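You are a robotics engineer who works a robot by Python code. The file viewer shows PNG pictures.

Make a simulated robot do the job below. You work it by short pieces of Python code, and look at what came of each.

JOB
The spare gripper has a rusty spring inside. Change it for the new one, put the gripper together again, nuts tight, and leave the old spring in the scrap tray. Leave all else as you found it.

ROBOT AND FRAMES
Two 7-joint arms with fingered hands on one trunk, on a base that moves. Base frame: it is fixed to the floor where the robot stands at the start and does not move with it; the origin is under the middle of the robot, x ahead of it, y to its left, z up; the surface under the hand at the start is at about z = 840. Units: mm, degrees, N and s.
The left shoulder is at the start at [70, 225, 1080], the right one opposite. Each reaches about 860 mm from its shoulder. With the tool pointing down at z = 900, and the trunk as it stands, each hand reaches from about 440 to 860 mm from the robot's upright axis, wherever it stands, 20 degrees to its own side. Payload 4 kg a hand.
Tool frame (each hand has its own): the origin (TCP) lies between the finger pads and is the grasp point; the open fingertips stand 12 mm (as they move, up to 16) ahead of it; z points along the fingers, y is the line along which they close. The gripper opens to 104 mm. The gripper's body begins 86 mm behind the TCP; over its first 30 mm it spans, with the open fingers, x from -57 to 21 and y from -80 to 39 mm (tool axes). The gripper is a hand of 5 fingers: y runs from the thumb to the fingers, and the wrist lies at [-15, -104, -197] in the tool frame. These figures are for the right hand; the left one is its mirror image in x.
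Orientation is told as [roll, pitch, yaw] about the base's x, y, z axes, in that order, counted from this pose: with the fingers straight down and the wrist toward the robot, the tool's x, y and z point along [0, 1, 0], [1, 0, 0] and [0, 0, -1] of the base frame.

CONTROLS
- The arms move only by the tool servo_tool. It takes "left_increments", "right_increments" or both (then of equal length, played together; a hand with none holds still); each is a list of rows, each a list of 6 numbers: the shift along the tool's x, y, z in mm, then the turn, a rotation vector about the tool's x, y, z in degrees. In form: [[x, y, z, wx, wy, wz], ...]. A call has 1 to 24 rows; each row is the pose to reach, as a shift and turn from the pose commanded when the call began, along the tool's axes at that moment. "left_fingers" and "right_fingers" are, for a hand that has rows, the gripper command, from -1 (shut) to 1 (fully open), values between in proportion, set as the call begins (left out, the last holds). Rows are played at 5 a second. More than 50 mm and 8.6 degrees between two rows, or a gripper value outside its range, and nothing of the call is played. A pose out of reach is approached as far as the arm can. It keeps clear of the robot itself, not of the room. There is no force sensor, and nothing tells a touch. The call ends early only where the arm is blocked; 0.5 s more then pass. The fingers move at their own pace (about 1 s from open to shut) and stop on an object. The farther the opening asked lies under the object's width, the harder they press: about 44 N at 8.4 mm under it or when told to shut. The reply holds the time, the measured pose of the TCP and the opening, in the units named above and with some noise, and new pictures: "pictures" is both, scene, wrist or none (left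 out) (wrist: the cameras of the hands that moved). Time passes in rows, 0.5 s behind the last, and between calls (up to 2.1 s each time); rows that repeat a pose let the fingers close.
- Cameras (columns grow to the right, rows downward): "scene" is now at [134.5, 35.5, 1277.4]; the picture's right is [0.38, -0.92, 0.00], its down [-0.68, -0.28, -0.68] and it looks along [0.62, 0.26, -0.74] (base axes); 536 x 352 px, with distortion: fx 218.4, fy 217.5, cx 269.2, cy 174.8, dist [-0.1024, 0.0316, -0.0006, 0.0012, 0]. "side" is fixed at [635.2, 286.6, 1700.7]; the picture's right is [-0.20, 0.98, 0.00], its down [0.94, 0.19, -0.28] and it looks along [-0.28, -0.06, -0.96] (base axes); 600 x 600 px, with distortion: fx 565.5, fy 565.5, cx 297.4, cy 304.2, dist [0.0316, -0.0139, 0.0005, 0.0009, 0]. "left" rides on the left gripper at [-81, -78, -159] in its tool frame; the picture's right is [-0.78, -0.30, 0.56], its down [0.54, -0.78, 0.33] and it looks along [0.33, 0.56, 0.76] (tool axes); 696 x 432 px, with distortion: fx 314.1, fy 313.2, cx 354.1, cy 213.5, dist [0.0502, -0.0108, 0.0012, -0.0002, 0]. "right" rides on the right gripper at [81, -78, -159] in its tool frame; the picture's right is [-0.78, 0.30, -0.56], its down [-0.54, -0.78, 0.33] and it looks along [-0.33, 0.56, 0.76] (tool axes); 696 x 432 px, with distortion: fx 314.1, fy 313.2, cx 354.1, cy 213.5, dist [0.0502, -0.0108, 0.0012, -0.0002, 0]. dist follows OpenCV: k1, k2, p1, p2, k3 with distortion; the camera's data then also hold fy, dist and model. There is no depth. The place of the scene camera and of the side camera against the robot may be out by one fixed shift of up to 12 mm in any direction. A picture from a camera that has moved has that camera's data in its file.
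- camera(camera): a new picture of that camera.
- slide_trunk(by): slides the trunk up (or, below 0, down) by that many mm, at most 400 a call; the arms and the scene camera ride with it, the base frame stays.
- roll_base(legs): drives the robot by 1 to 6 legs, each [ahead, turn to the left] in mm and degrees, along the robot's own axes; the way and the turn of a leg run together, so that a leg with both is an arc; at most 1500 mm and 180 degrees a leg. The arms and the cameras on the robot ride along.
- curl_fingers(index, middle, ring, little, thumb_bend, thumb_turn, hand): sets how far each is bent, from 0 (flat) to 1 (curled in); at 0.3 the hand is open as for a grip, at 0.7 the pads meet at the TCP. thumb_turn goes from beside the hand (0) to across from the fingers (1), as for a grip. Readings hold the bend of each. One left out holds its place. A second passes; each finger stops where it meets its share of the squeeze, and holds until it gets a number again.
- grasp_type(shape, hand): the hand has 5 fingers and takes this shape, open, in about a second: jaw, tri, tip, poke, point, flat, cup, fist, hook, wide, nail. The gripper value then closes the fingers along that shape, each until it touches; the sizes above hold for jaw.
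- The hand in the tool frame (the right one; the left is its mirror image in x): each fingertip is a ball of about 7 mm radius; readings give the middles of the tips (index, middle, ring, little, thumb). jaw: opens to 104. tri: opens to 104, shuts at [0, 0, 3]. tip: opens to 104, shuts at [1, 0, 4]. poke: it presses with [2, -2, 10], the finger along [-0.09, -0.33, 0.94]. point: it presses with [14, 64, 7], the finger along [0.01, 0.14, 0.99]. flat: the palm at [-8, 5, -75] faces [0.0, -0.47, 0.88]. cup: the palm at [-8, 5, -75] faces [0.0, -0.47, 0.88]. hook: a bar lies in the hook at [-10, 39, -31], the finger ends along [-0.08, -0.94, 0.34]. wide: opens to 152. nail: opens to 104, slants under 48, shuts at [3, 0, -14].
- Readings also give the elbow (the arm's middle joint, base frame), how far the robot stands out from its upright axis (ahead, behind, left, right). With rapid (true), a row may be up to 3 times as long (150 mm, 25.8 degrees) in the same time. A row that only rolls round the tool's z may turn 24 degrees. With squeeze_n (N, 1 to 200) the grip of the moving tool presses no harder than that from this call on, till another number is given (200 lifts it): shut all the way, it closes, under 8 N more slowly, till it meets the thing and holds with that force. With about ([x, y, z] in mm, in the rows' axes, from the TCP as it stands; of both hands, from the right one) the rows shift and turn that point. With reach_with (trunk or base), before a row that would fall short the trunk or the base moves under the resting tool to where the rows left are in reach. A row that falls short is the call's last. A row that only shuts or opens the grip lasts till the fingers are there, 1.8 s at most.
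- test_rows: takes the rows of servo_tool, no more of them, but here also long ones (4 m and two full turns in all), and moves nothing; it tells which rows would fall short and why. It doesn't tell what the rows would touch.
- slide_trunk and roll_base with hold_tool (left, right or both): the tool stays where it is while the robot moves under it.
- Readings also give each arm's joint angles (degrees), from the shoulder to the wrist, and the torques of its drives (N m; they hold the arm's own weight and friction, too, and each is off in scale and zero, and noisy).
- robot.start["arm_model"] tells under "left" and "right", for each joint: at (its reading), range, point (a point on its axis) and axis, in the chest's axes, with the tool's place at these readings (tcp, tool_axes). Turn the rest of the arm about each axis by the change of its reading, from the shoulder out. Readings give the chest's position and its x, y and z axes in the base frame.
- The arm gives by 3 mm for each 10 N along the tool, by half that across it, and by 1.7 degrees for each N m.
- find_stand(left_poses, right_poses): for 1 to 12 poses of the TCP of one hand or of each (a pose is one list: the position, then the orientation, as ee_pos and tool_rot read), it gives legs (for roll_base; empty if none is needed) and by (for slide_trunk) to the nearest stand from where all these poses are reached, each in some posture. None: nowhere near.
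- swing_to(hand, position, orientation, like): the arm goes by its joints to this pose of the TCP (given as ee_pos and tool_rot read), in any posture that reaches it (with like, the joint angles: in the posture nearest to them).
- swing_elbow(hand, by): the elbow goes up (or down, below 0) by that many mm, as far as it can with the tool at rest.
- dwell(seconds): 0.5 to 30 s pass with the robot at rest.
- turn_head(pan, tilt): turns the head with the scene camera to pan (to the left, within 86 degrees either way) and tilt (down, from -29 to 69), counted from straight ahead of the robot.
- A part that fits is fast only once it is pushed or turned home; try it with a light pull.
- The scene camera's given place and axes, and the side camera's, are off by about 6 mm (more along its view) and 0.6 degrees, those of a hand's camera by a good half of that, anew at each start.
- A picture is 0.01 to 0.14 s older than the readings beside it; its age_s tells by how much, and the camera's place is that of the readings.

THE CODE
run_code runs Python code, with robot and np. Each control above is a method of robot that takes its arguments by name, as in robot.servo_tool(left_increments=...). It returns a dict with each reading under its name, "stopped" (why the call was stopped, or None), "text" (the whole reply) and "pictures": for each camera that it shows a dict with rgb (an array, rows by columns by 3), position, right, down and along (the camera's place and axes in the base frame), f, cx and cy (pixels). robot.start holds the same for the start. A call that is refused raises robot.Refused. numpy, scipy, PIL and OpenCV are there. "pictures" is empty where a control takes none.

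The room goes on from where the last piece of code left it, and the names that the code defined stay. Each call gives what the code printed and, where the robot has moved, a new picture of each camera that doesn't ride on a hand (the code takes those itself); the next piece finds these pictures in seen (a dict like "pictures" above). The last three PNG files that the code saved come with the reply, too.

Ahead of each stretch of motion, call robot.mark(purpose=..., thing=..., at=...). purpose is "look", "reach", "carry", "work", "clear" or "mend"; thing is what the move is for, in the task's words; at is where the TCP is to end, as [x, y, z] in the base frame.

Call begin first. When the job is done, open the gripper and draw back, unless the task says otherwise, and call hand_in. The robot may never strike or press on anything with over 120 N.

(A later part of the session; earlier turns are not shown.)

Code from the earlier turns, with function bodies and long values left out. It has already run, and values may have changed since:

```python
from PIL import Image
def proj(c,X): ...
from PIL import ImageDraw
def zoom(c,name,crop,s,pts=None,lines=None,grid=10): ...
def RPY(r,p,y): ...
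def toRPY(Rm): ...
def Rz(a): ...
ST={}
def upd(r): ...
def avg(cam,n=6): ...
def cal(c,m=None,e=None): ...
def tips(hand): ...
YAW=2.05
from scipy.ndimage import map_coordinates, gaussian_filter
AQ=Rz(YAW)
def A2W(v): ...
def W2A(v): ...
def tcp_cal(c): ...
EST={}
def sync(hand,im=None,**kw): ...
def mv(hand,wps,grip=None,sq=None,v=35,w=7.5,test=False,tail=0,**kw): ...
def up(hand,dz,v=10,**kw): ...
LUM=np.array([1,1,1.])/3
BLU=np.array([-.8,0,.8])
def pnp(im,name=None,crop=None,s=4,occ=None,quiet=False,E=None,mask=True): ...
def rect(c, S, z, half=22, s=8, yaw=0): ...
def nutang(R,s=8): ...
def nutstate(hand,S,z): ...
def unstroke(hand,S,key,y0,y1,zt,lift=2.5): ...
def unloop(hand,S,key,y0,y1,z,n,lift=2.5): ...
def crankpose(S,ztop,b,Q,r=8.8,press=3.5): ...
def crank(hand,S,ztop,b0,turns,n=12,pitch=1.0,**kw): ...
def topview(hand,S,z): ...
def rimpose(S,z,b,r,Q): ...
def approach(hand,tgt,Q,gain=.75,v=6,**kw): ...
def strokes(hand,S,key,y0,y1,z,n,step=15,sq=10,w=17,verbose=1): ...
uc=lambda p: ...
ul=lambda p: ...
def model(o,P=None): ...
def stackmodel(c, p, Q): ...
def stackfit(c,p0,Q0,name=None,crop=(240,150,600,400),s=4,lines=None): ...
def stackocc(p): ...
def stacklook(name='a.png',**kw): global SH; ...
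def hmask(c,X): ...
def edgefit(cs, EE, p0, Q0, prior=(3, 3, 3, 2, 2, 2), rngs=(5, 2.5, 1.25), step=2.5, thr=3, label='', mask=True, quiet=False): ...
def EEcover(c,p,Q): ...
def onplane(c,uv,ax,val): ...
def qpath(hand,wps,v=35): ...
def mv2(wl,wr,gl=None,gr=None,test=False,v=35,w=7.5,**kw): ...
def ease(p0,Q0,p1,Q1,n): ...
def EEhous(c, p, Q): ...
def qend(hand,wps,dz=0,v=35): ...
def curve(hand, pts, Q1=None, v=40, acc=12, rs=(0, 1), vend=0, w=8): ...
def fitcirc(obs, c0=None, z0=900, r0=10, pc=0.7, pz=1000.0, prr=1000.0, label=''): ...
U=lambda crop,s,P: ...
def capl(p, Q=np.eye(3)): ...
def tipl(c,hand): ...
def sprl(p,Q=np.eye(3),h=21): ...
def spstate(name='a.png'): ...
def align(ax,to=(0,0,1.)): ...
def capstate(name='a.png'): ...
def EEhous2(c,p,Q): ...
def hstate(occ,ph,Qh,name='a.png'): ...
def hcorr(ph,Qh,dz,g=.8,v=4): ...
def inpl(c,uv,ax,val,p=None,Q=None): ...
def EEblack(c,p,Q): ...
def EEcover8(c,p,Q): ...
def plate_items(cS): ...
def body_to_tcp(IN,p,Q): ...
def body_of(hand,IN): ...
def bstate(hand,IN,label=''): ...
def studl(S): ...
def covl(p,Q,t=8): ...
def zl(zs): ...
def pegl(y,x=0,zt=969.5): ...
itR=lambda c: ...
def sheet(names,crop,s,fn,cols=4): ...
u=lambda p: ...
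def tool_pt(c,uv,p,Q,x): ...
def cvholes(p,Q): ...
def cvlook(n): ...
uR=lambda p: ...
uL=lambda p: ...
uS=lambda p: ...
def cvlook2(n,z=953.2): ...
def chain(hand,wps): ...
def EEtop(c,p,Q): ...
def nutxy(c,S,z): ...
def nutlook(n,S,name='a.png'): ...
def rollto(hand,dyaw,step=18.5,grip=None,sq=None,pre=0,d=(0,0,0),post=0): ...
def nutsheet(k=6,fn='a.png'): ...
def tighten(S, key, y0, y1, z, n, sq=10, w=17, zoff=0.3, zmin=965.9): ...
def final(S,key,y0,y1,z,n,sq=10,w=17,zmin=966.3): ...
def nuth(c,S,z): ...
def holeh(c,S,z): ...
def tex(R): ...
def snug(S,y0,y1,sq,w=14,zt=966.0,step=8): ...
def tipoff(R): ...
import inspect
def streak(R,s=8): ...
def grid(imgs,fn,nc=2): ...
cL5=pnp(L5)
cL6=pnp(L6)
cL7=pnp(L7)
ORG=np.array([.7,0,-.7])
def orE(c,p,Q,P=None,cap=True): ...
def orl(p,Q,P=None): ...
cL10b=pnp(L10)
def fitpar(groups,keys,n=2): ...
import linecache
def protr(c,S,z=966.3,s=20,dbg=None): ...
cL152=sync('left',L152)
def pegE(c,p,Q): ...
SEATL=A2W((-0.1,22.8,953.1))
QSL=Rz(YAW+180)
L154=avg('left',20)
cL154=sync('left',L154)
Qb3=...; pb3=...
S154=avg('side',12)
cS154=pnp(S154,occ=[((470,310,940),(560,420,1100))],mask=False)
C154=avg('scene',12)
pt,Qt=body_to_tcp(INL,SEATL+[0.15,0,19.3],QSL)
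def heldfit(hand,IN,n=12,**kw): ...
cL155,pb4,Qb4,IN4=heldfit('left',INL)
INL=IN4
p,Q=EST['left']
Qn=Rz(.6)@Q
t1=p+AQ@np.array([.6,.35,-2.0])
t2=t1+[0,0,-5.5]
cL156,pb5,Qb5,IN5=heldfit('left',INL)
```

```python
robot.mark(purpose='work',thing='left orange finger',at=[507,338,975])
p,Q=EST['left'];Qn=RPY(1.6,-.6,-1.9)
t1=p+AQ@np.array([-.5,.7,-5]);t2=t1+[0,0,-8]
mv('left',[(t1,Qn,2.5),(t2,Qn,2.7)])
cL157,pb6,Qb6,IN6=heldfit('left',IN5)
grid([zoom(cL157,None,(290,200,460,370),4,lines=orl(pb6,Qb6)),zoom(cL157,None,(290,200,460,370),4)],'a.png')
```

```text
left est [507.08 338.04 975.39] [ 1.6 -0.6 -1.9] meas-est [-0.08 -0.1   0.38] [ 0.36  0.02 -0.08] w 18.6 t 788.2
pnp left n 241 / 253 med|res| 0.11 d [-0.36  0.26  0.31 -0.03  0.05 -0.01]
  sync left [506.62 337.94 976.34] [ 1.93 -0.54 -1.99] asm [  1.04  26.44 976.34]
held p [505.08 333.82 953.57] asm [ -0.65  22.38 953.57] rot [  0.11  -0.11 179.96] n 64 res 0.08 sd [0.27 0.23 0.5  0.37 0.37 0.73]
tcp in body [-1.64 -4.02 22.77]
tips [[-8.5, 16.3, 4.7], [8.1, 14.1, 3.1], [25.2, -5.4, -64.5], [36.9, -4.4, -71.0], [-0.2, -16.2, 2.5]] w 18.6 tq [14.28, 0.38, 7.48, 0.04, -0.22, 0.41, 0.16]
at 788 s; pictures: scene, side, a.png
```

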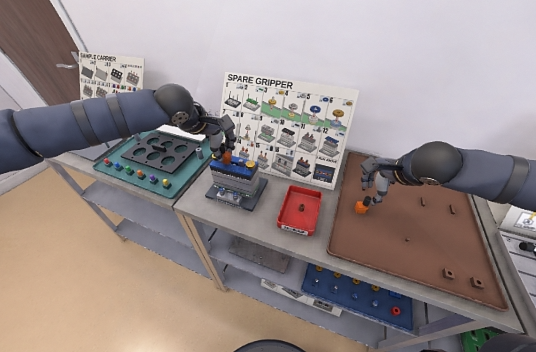

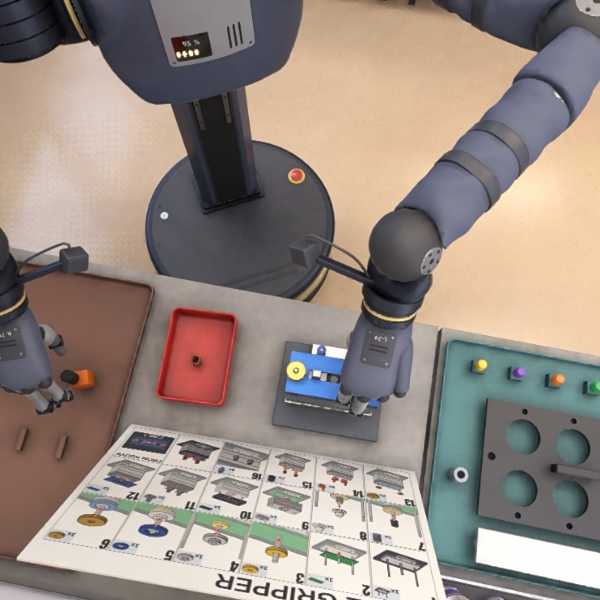

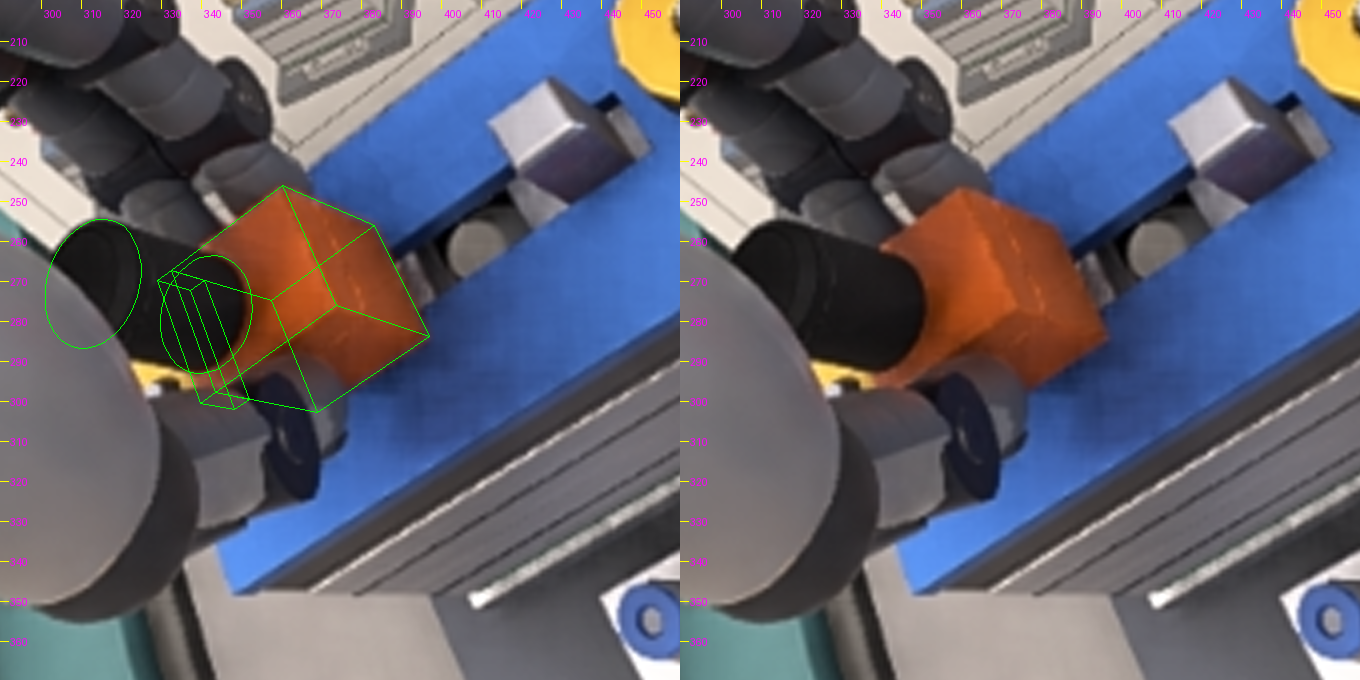

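```python
def bodyz(hand,pb,Qb,n=12,**kw):
    c=pnp(avg(hand,n),quiet=True,**kw);p,Q=tcp_cal(c)
    pb2,Qb2=edgefit([c],orE,pb,Qb,prior=(.15,.15,3,.6,.6,1),rngs=(3,2,1.25),mask=False,label='body')
    tq=np.mean([robot.camera(camera=hand)[hand+'_joint torques'] for k in range(6)],0) if hand+'_joint torques' in robot.camera(camera=hand) else ST[hand+'_joint torques']
    print('  tcp',W2A(p),'tq',np.round(tq,2),'w',ST[hand+'_grip_width']);return c,pb2,Qb2
c,pA,QA=bodyz('left',pb6,Qb6)
up('left',-4.5,v=1.5,grip=-1,sq=18)
cL158,pB,QB=bodyz('left',pb6,Qb6);tips('left')
grid([zoom(cL157,None,(290,200,460,370),4,lines=orl(pb6,Qb6)),zoom(cL158,None,(290,200,460,370),4,lines=orl(pb6,Qb6))],'a.png')
```

```text
body p [505.06 333.8  953.64] asm [ -0.66  22.36 953.64] rot [  0.1   -0.09 179.99] n 64 res 0.07 sd [0.13 0.12 0.33 0.31 0.3  0.61]
  tcp [  1.03  26.44 976.34] tq [14.28  0.38  7.48  0.04 -0.22  0.41  0.16] w 18.6
left est [506.62 337.94 971.84] [ 1.93 -0.54 -1.99] meas-est [ 0.86 -0.43  3.6 ] [ 0.01 -0.22 -0.06] w 17.3 t 789.0
body p [505.12 333.76 954.01] asm [ -0.61  22.31 954.01] rot [   0.02   -0.04 -179.74] n 62 res 0.07 sd [0.13 0.12 0.33 0.31 0.3  0.62]
  tcp [  1.49  26.15 975.78] tq [11.4  -0.81  5.62  0.29 -0.19  0.21  0.19] w 17.3
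tips [[-8.8, 15.8, 3.5], [9.4, 14.7, 3.0], [25.2, -5.4, -64.5], [36.9, -4.4, -71.0], [-0.2, -16.2, 2.5]] w 17.3 tq [11.4, -0.81, 5.62, 0.29, -0.19, 0.21, 0.19]
at 789 s; pictures: scene, side, a.png
```

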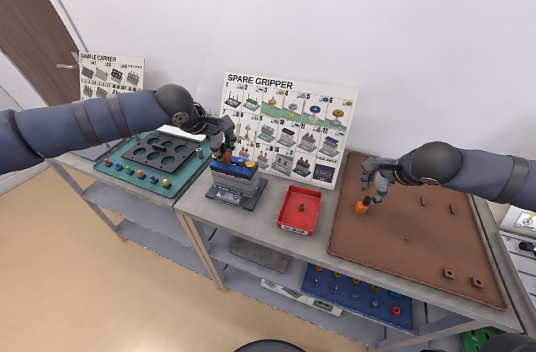

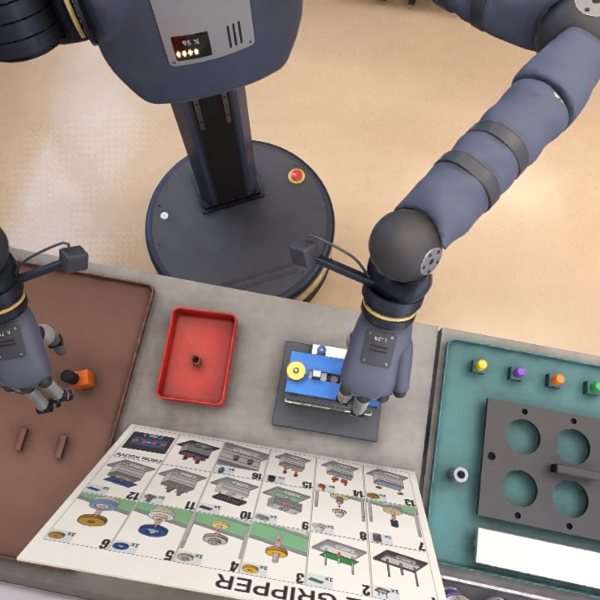

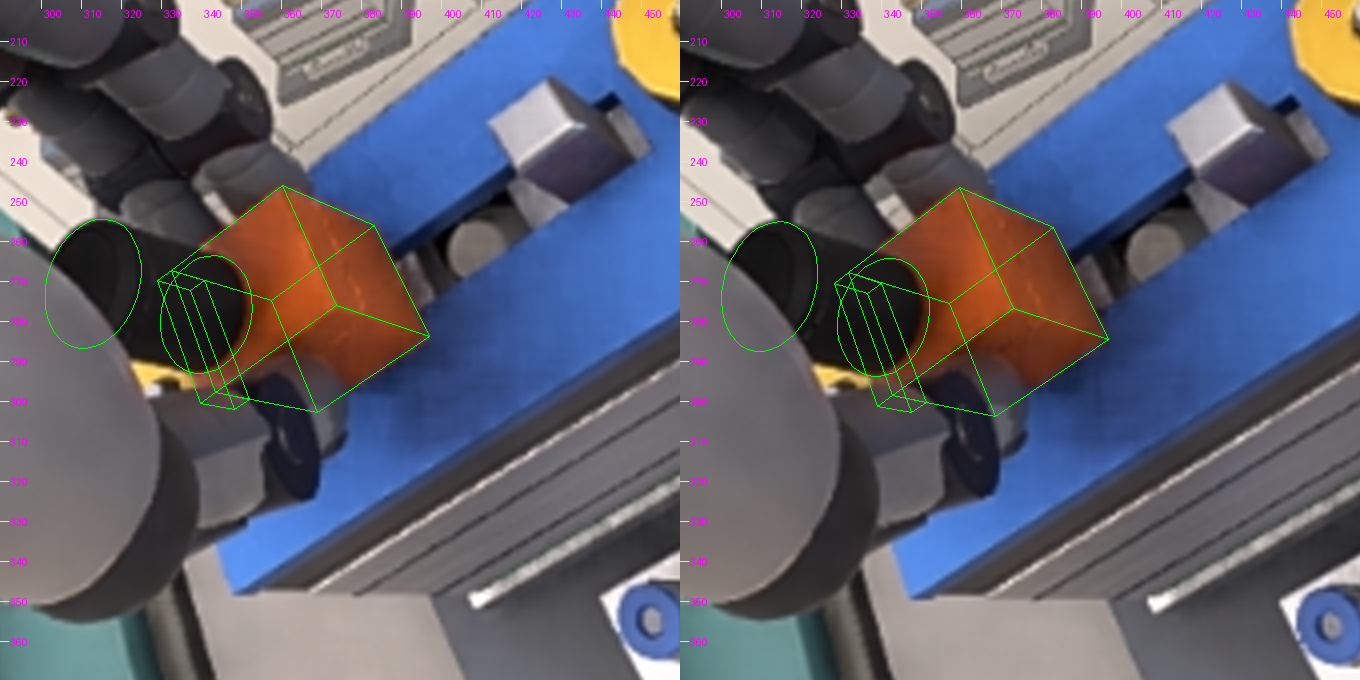

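```python
up('left',7.5,v=2.5)
cL159,pC,QC=bodyz('left',pb6,Qb6);tips('left')
```

```text
left est [506.62 337.94 979.34] [ 1.93 -0.54 -1.99] meas-est [ 0.52  0.68 -1.41] [-0.03 -0.05  0.03] w 16.6 t 790.0
body p [504.98 334.02 956.56] asm [ -0.74  22.58 956.56] rot [ -0.04   0.57 179.88] n 62 res 0.26 sd [0.13 0.13 0.39 0.37 0.32 0.7 ]
  tcp [  1.53  27.07 978.14] tq [16.58  1.09  9.55 -0.26 -0.48  0.77  0.12] w 16.6
tips [[-8.8, 15.8, 3.5], [9.4, 14.7, 3.0], [25.2, -5.4, -64.5], [36.9, -4.4, -71.0], [-1.0, -16.0, 2.6]] w 16.6 tq [16.58, 1.09, 9.55, -0.26, -0.48, 0.77, 0.12]
at 790 s; pictures: scene, side
```

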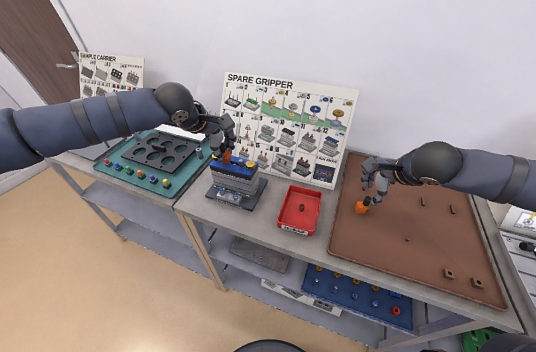

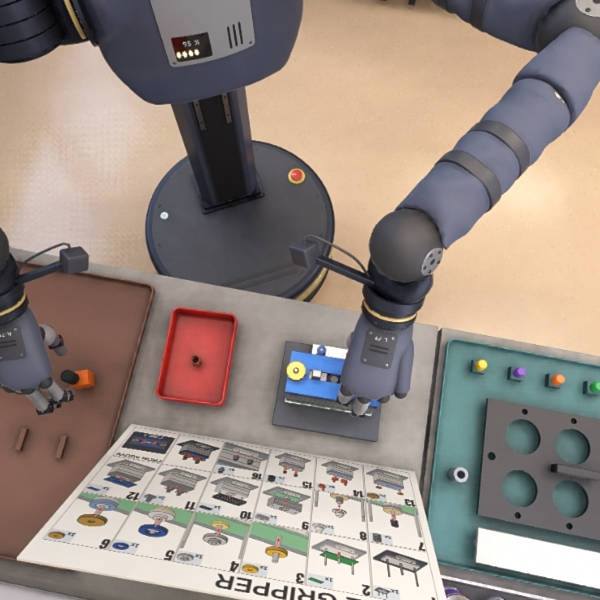

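```python
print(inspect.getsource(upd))
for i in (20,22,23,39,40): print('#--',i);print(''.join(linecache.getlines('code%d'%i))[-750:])
def flat(c,y,z,half=26): return Image.fromarray(rect(c,A2W((0,y,0))[:2],z,half=half,s=9,yaw=YAW))
grid([flat(c,12,953.) for c in (cL5,cL6,cL7,cL157,cL158,cL159)],'a.png',3)
```

```text
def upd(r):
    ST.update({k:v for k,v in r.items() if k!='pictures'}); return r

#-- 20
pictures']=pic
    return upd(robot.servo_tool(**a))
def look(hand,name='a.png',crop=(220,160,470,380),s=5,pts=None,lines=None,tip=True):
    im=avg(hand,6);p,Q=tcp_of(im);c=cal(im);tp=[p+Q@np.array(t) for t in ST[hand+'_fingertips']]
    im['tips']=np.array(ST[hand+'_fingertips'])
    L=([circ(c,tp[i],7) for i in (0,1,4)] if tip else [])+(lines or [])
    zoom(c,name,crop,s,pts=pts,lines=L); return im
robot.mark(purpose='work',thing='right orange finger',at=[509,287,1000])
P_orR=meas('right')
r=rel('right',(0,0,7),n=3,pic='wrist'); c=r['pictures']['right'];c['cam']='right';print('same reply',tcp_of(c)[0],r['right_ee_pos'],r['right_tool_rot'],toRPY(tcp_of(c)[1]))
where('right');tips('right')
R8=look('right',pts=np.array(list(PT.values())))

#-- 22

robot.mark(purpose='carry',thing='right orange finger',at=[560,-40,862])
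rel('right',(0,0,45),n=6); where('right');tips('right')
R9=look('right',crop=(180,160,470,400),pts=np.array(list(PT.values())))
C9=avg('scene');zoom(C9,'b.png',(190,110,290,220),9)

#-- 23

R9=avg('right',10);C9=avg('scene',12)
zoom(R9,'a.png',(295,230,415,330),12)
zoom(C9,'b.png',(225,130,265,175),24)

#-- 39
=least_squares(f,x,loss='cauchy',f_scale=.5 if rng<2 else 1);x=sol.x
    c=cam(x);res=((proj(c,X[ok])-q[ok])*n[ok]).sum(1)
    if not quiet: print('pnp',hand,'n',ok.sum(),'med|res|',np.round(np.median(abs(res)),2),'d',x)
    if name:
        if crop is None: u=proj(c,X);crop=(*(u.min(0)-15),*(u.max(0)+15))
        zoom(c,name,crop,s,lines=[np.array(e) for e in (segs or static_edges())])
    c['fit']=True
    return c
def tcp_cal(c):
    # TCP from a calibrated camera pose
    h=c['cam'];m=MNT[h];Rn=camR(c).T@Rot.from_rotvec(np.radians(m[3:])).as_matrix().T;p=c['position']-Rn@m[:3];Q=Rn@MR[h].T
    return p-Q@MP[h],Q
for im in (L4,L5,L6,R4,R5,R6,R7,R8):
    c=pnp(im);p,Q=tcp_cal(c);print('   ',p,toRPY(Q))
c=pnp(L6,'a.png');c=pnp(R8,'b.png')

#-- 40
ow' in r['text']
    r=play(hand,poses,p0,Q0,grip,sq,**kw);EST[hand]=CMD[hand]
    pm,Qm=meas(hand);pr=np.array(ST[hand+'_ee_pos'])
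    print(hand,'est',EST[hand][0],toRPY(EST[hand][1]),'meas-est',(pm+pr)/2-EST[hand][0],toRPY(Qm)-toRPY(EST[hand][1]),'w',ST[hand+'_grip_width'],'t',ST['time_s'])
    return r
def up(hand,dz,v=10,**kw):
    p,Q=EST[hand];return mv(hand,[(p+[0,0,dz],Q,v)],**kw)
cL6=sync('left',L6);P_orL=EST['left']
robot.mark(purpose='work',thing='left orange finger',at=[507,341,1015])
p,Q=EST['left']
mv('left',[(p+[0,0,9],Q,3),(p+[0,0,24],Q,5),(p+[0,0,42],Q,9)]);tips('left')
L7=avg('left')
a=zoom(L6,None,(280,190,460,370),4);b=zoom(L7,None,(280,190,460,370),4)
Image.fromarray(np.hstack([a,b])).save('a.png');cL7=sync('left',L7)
at 790 s; pictures: a.png
```

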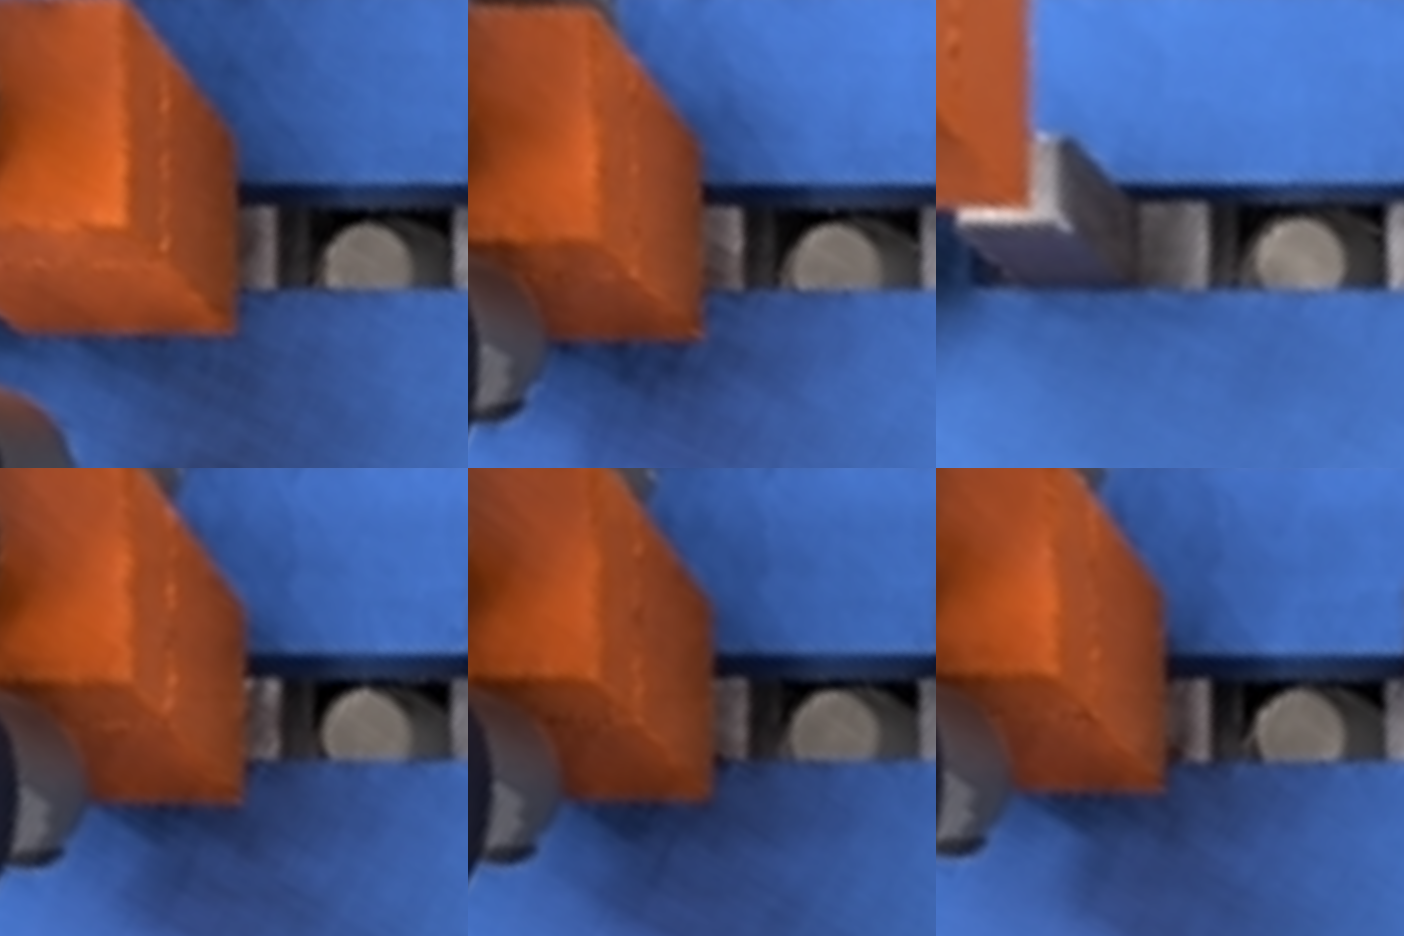

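```python
def flat(c,y,z,half=16,s=20,x=0):
    im=Image.fromarray(rect(c,A2W((x,y,0))[:2],z,half=half,s=s,yaw=YAW));d=ImageDraw.Draw(im);n=im.size[0]
    for k in range(-half+1,half):
        u=n/2-k*s;L=14 if (k+y)%5==0 else 6;d.line([(u,0),(u,L)],fill=(0,255,0));L2=14 if k%5==0 else 6;d.line([(0,u),(L2,u)],fill=(0,255,0))
        if (k+y)%5==0: d.text((u-5,16),str(k+y),fill=(0,255,0))
        if k%5==0: d.text((16,u-5),str(k+x),fill=(0,255,0))
    return im
grid([flat(c,21,z) for z in (968.5,946.8) for c in (cL10b,cL152)],'a.png',2)
for c in (cL10b,cL152): print(W2A(c['position']))
```

```text
[ -44.79   38.65 1020.7 ]
[ -48.91   35.68 1023.87]
at 790 s; pictures: a.png
```

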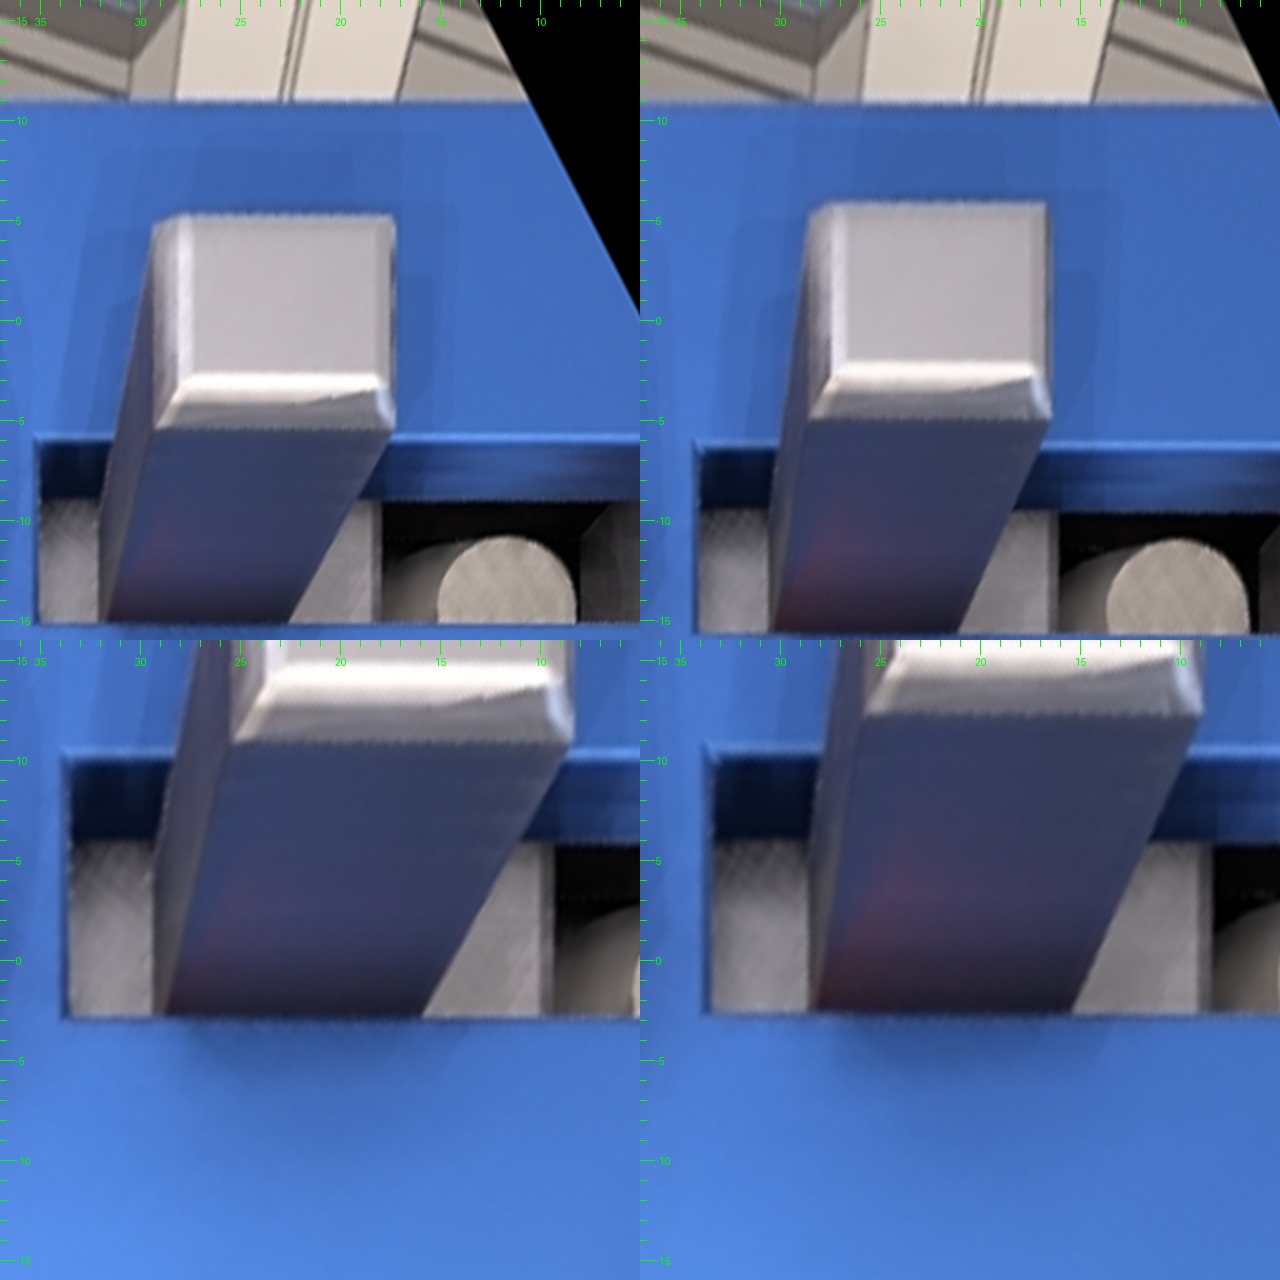

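```python
def scan(c,a,b,w,W,half=1.0,n=9):
    # strongest edge on the way a->b (asm coordinates), averaged across w
    a,b,w=[np.array(v,float) for v in (a,b,w)];L=np.linalg.norm(b-a);t=np.arange(0,L,.02);img=c['rgb'].astype(np.float32)@np.array(W,np.float32);pr=0
    for k in np.linspace(-half,half,n):
        uv=proj(c,A2W(a+np.outer(t/L,b-a)+k*w));pr=pr+map_coordinates(img,[uv[:,1],uv[:,0]],order=3)
    g=gaussian_filter(pr,12,order=1,mode='nearest');return a+(b-a)*t[g.argmax()]/L
for nm in ('cL4','cL5','cL6','cL7','cL154','cL155','cL156','cL157','cL158','cL159'):
    c=globals()[nm]
    sl=scan(c,(1.5,6.5,946.8),(1.5,10.6,946.8),(1,0,0),LUM,1.5)[1];sr=scan(c,(1.5,-7,946.8),(1.5,-12,946.8),(1,0,0),LUM,1.5)[1]
    sf=scan(c,(-3.5,3,953),(-8,3,953),(0,1,0),BLU,4)[0]
    yi=scan(c,(-8.5,8,953.1),(-8.5,14,953.1),(1,0,0),ORG,1.)[1];xf=scan(c,(-14,16,953.1),(-8,16,953.1),(0,1,0),ORG,2.5)[0]
    print(nm,'slideL %.2f slideR %.2f slot %.2f | inner %.2f front %.2f | inner-slide %.2f front-slot %.2f'%(sl,sr,sf,yi,xf,yi-sl,xf-sf),'cam',W2A(c['position']).round())
```

```text
cL4 slideL 9.56 slideR -10.92 slot -6.22 | inner 11.82 front -11.30 | inner-slide 2.26 front-slot -5.08 cam [ -78.  -61. 1163.]
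cL5 slideL 9.48 slideR -10.92 slot -6.20 | inner 11.78 front -11.14 | inner-slide 2.30 front-slot -4.94 cam [ -78.  -56. 1133.]
cL6 slideL 9.62 slideR -10.94 slot -6.28 | inner 11.92 front -11.88 | inner-slide 2.30 front-slot -5.60 cam [ -79.  -56. 1134.]
cL7 slideL 9.52 slideR -10.86 slot -6.18 | inner 8.52 front -8.32 | inner-slide -1.00 front-slot -2.14 cam [ -79.  -59. 1178.]
cL154 slideL 9.00 slideR -10.72 slot -6.34 | inner 9.68 front -13.18 | inner-slide 0.68 front-slot -6.84 cam [ -78.  -59. 1156.]
cL155 slideL 9.16 slideR -10.54 slot -6.42 | inner 8.58 front -13.62 | inner-slide -0.58 front-slot -7.20 cam [ -89.  -60. 1151.]
cL156 slideL 9.24 slideR -10.58 slot -6.50 | inner 11.26 front -8.34 | inner-slide 2.02 front-slot -1.84 cam [ -87.  -61. 1143.]
cL157 slideL 9.22 slideR -10.56 slot -6.48 | inner 10.78 front -11.26 | inner-slide 1.56 front-slot -4.78 cam [ -86.  -59. 1132.]
cL158 slideL 9.16 slideR -10.58 slot -6.56 | inner 10.82 front -11.00 | inner-slide 1.66 front-slot -4.44 cam [ -86.  -59. 1132.]
cL159 slideL 9.80 slideR -10.42 slot -6.62 | inner 12.58 front -10.04 | inner-slide 2.78 front-slot -3.42 cam [ -85.  -58. 1134.]
at 790 s; pictures: none, as the robot has not moved
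```

```python
robot.mark(purpose='mend',thing='left orange finger',at=[507,338,994])
up('left',16,v=5.5)
cL160,pb7,Qb7,IN7=heldfit('left',IN6)
def slides(c):
    return scan(c,(1.5,6.5,946.8),(1.5,10.8,946.8),(1,0,0),LUM,1.5)[1].round(2),scan(c,(1.5,-7,946.8),(1.5,-12,946.8),(1,0,0),LUM,1.5)[1].round(2)
print(slides(cL160))
grid([zoom(cL160,None,(290,200,460,370),4,lines=orl(pb7,Qb7)+pegl(23.3,0)),zoom(cL160,None,(290,200,460,370),4)],'a.png')
```

```text
left est [506.62 337.94 995.34] [ 1.93 -0.54 -1.99] meas-est [0.31 0.   0.17] [-0.03 -0.02 -0.09] w 16.6 t 790.9
pnp left n 248 / 260 med|res| 0.1 d [ 0.93  0.73  0.24 -0.03  0.06  0.02]
  sync left [507.07 338.47 995.13] [ 1.88 -0.5  -2.05] asm [  1.51  26.96 995.13]
held p [505.58 334.93 972.44] asm [ -0.11  23.47 972.44] rot [  -1.14    0.91 -179.35] n 61 res 0.09 sd [0.27 0.23 0.5  0.42 0.39 0.82]
tcp in body [-2.02 -3.92 22.59]
tips [[-8.8, 15.8, 3.5], [9.4, 14.7, 3.0], [25.2, -5.4, -64.5], [36.9, -4.4, -71.0], [-1.0, -16.0, 2.6]] w 16.6 tq [16.16, 0.52, 9.19, -0.61, -0.36, 0.65, 0.12]
(np.float64(9.82), np.float64(-10.52))
at 791 s; pictures: scene, side, a.png
```

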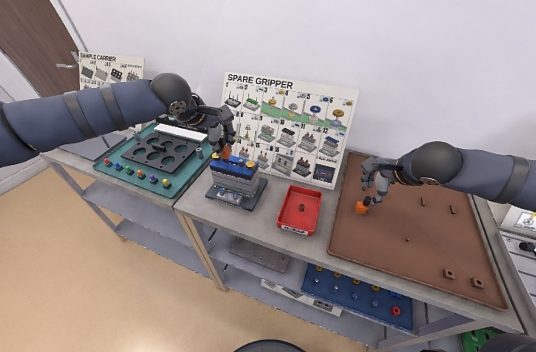

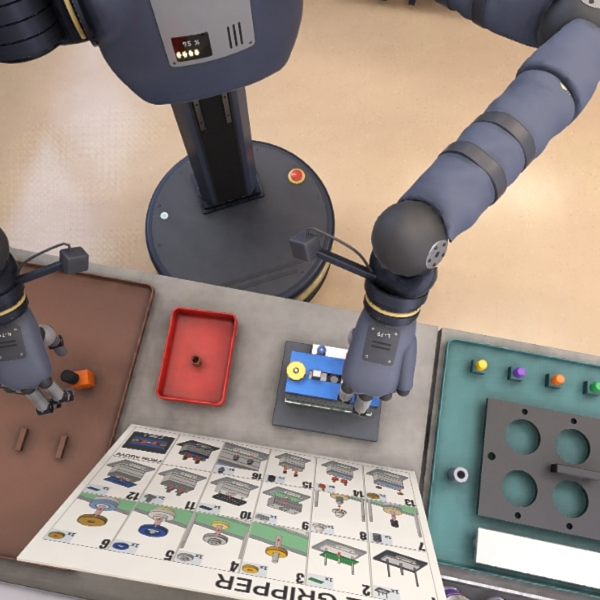

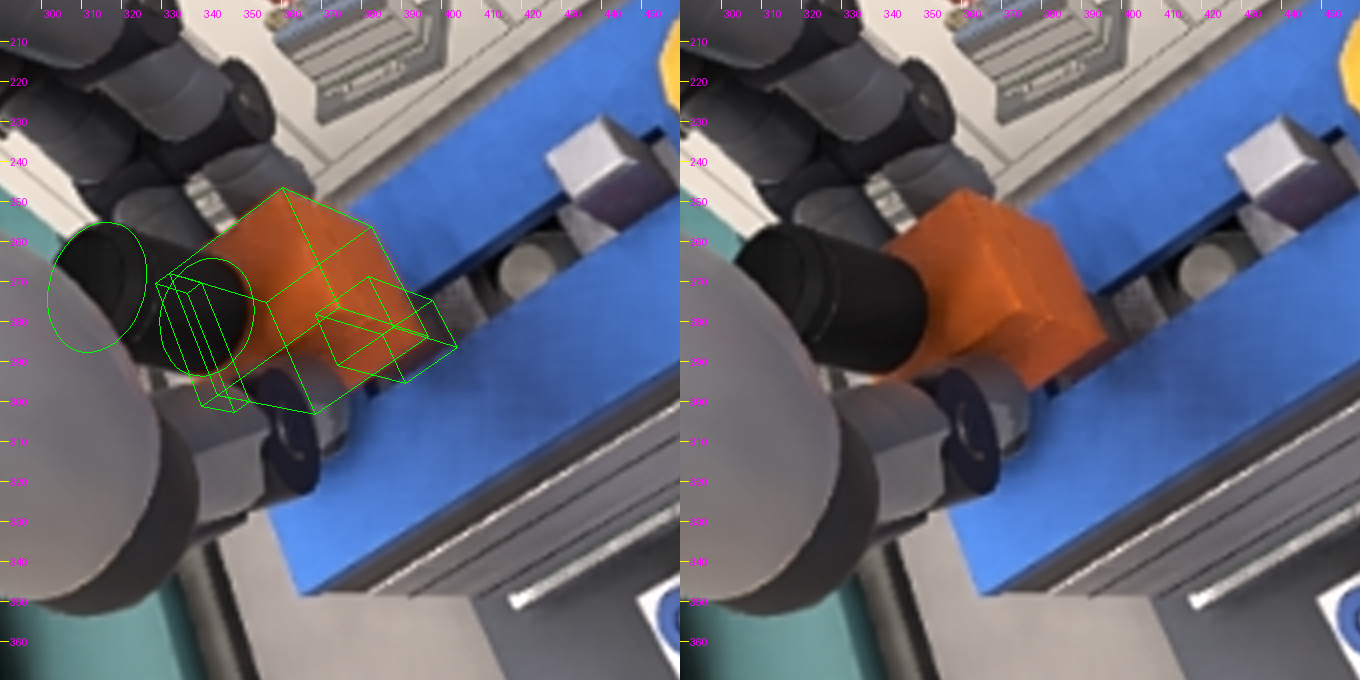

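```python
robot.mark(purpose='work',thing='left orange finger',at=[507,339,976])
pt,Qt=body_to_tcp(IN7,A2W((-0.15,24.1,953.6)),QSL);print(pt,toRPY(Qt))
mv('left',[(pt+[0,0,17],Qt,3),(pt+[0,0,12],Qt,2.5),(pt,Qt,4)])
cL161,pb8,Qb8,IN8=heldfit('left',IN7)
def gaps(c):
    sl=scan(c,(1.5,6.5,946.8),(1.5,11.2,946.8),(1,0,0),LUM,1.5)[1];sf=scan(c,(-3.5,3,953),(-8,3,953),(0,1,0),BLU,4)[0]
    yi=scan(c,(-8.5,8,953.1),(-8.5,16,953.1),(1,0,0),ORG,1.)[1];xf=scan(c,(-14,18,953.1),(-8,18,953.1),(0,1,0),ORG,2.)[0]
    print('slide %.2f inner-slide %.2f front-slot %.2f'%(sl,yi-sl,xf-sf))
gaps(cL161)
grid([zoom(cL161,None,(290,200,460,370),4,lines=orl(pb8,Qb8)),zoom(cL161,None,(290,200,460,370),4)],'a.png')
```

```text
[507.39 339.55 976.18] [ 0.66  0.32 -2.72]
left est [507.39 339.55 976.18] [ 0.66  0.32 -2.72] meas-est [ 0.28 -0.99 -0.33] [-0.12 -0.35  0.15] w 16.6 t 792.4
pnp left n 229 / 239 med|res| 0.12 d [ 0.89  1.41  0.22 -0.02  0.07  0.04]
  sync left [507.69 339.24 976.49] [ 0.52  0.04 -2.52] asm [  2.15  27.7  976.49]
held p [505.75 335.19 953.96] asm [  0.07  23.72 953.96] rot [   0.26   -0.06 -179.88] n 64 res 0.05 sd [0.27 0.22 0.5  0.37 0.38 0.74]
tcp in body [-2.07 -3.87 22.56]
tips [[-8.8, 15.8, 3.5], [9.4, 14.7, 3.0], [25.2, -5.4, -64.5], [36.9, -4.4, -71.0], [0.0, -15.9, 3.5]] w 16.6 tq [15.91, 0.79, 8.9, -0.39, -0.58, 0.79, 0.24]
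slide 10.06 inner-slide 2.22 front-slot -3.84
at 792 s; pictures: scene, side, a.png
```

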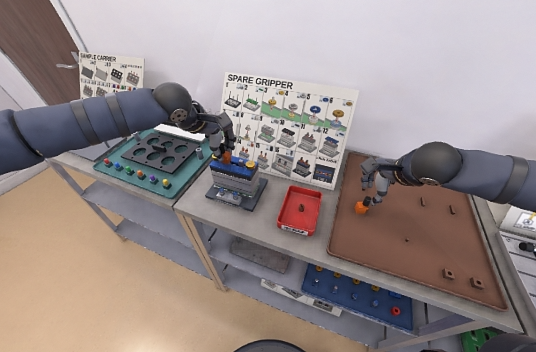

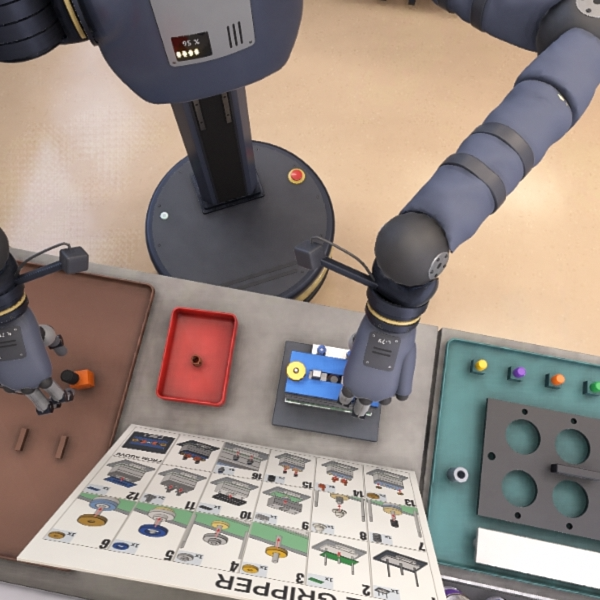

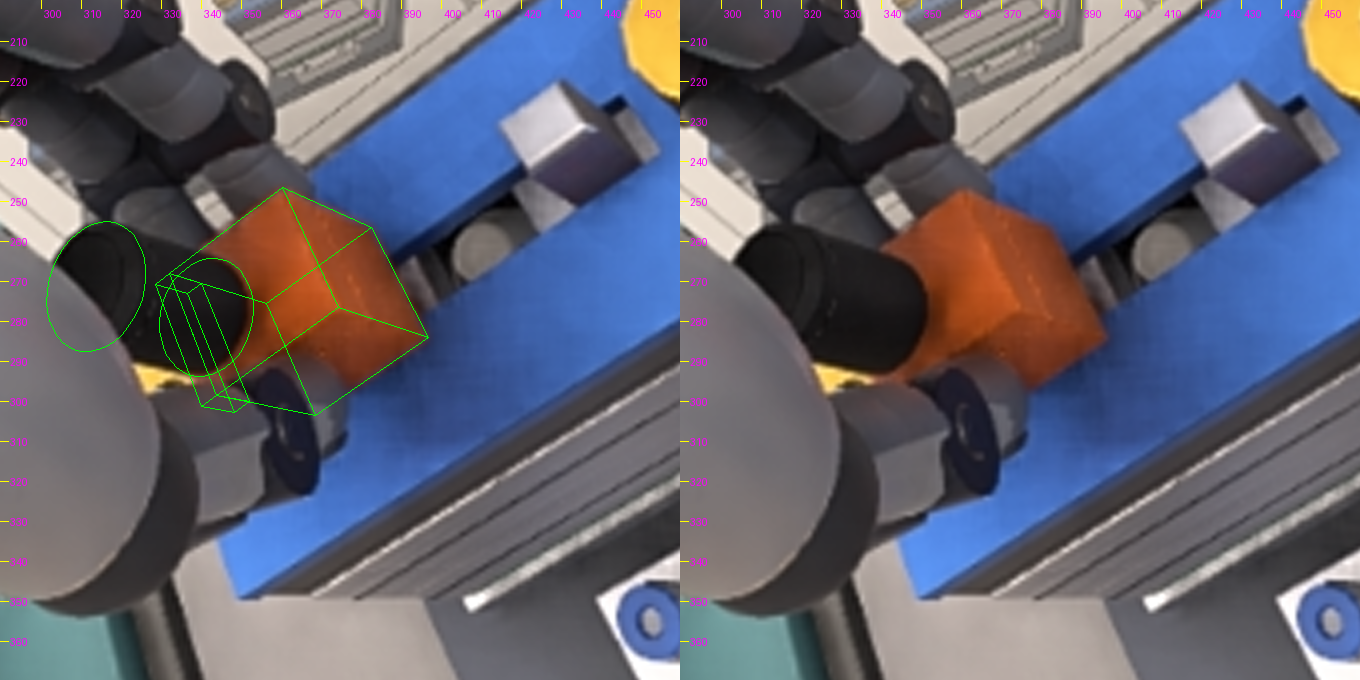

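```python
p,Q=EST['left'];P_pre=(p.copy(),Q.copy())
mv('left',[(p+AQ@np.array([-.8,.1,-3]),Q,1.5),(p+AQ@np.array([-1.8,.6,-12]),Q,2.3)],grip=-1,sq=27)
cL162,pB,QB=bodyz('left',pb8-AQ@np.array([.4,0,0]),Qb8);tips('left');gaps(cL162)
pb9,Qb9=edgefit([cL162],orE,pB,QB,prior=(2,2,.6,2,2,2),rngs=(3,2,1.25),mask=False,label='free fit');p,Q=tcp_cal(cL162);print('tcp in body',(p-pb9)@Qb9)
grid([zoom(cL162,None,(290,200,460,370),4,lines=orl(pb9,Qb9)),zoom(cL162,None,(290,200,460,370),4)],'a.png')
```

```text
left est [505.87 339.77 964.49] [ 0.52  0.04 -2.52] meas-est [ 0.68 -0.9   9.95] [ 0.03 -0.55 -0.14] w 16.6 t 794.1
body p [505.47 335.   953.23] asm [ -0.21  23.54 953.23] rot [ -0.5   -0.63 178.14] n 61 res 0.28 sd [0.13 0.12 0.39 0.37 0.37 0.77]
  tcp [  1.14  27.81 974.9 ] tq [ 7.6  -0.52  2.39  0.62  0.4  -0.53  0.18] w 16.6
tips [[-6.9, 16.3, 2.6], [15.5, 13.9, 1.9], [25.2, -5.4, -64.5], [36.9, -4.4, -71.0], [0.2, -15.0, 2.8]] w 16.6 tq [7.6, -0.52, 2.39, 0.62, 0.4, -0.53, 0.18]
slide 9.74 inner-slide 2.58 front-slot -4.82
free fit p [505.55 334.76 953.47] asm [ -0.14  23.3  953.47] rot [ -0.08  -0.15 175.65] n 62 res 0.1 sd [0.28 0.22 0.5  0.4  0.39 0.78]
tcp in body [-0.87 -4.63 21.42]
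at 794 s; pictures: scene, side, a.png
```

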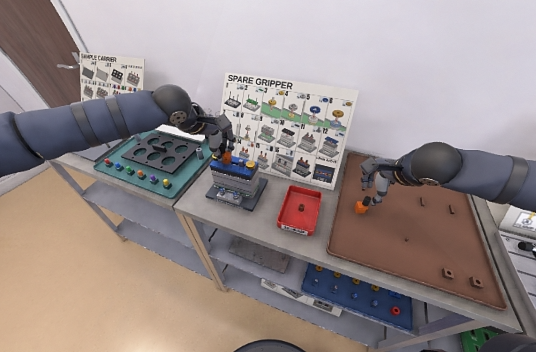

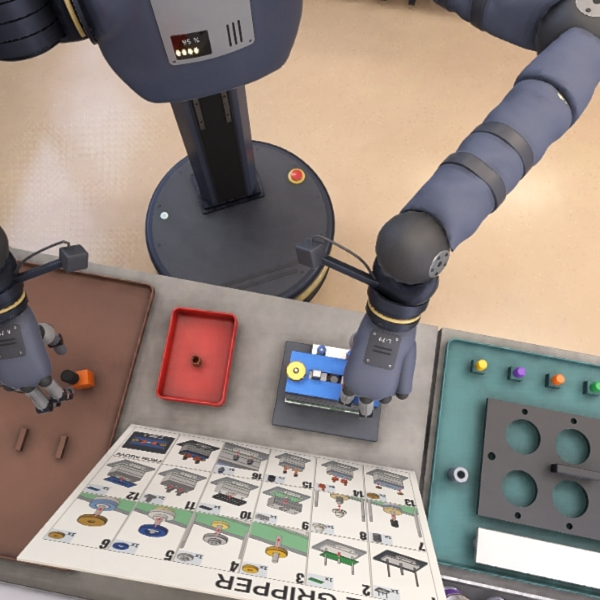

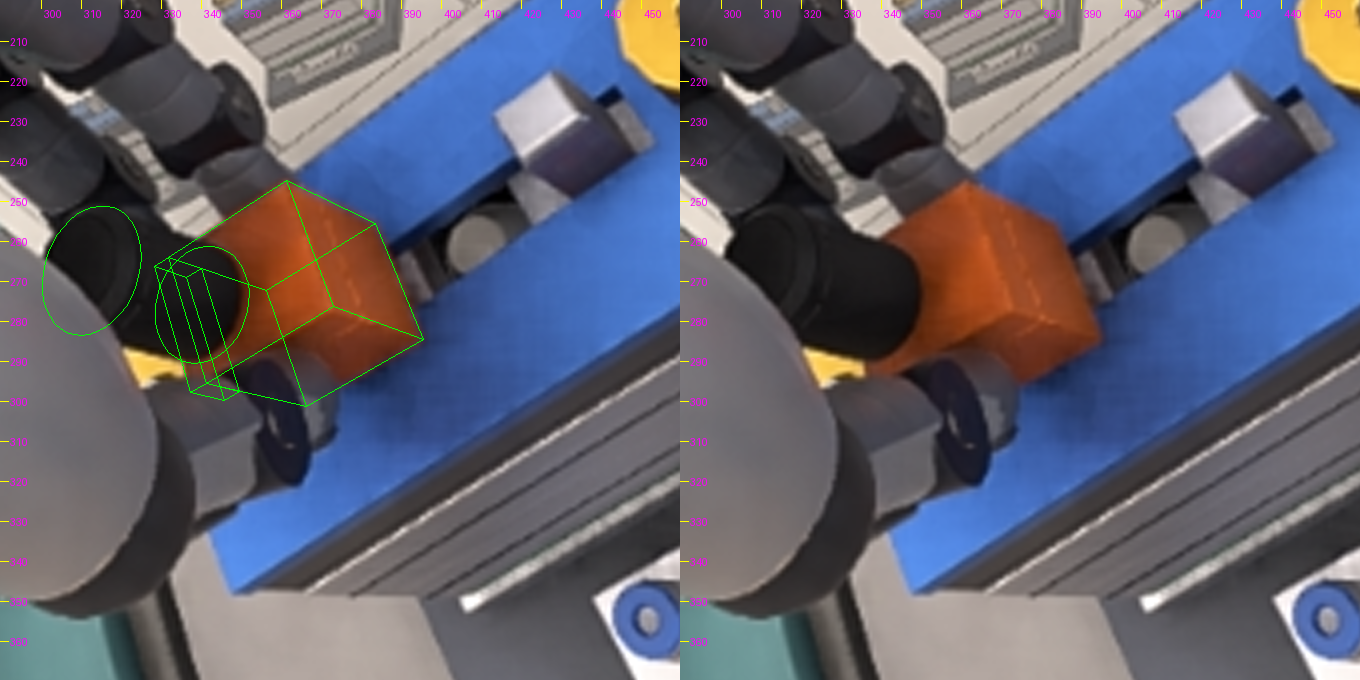

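```python
grid([flat(c,14,953.,half=20,s=16) for c in (cL5,cL6,cL161,cL162)],'a.png',2)
```

```text
at 794 s; pictures: a.png
```

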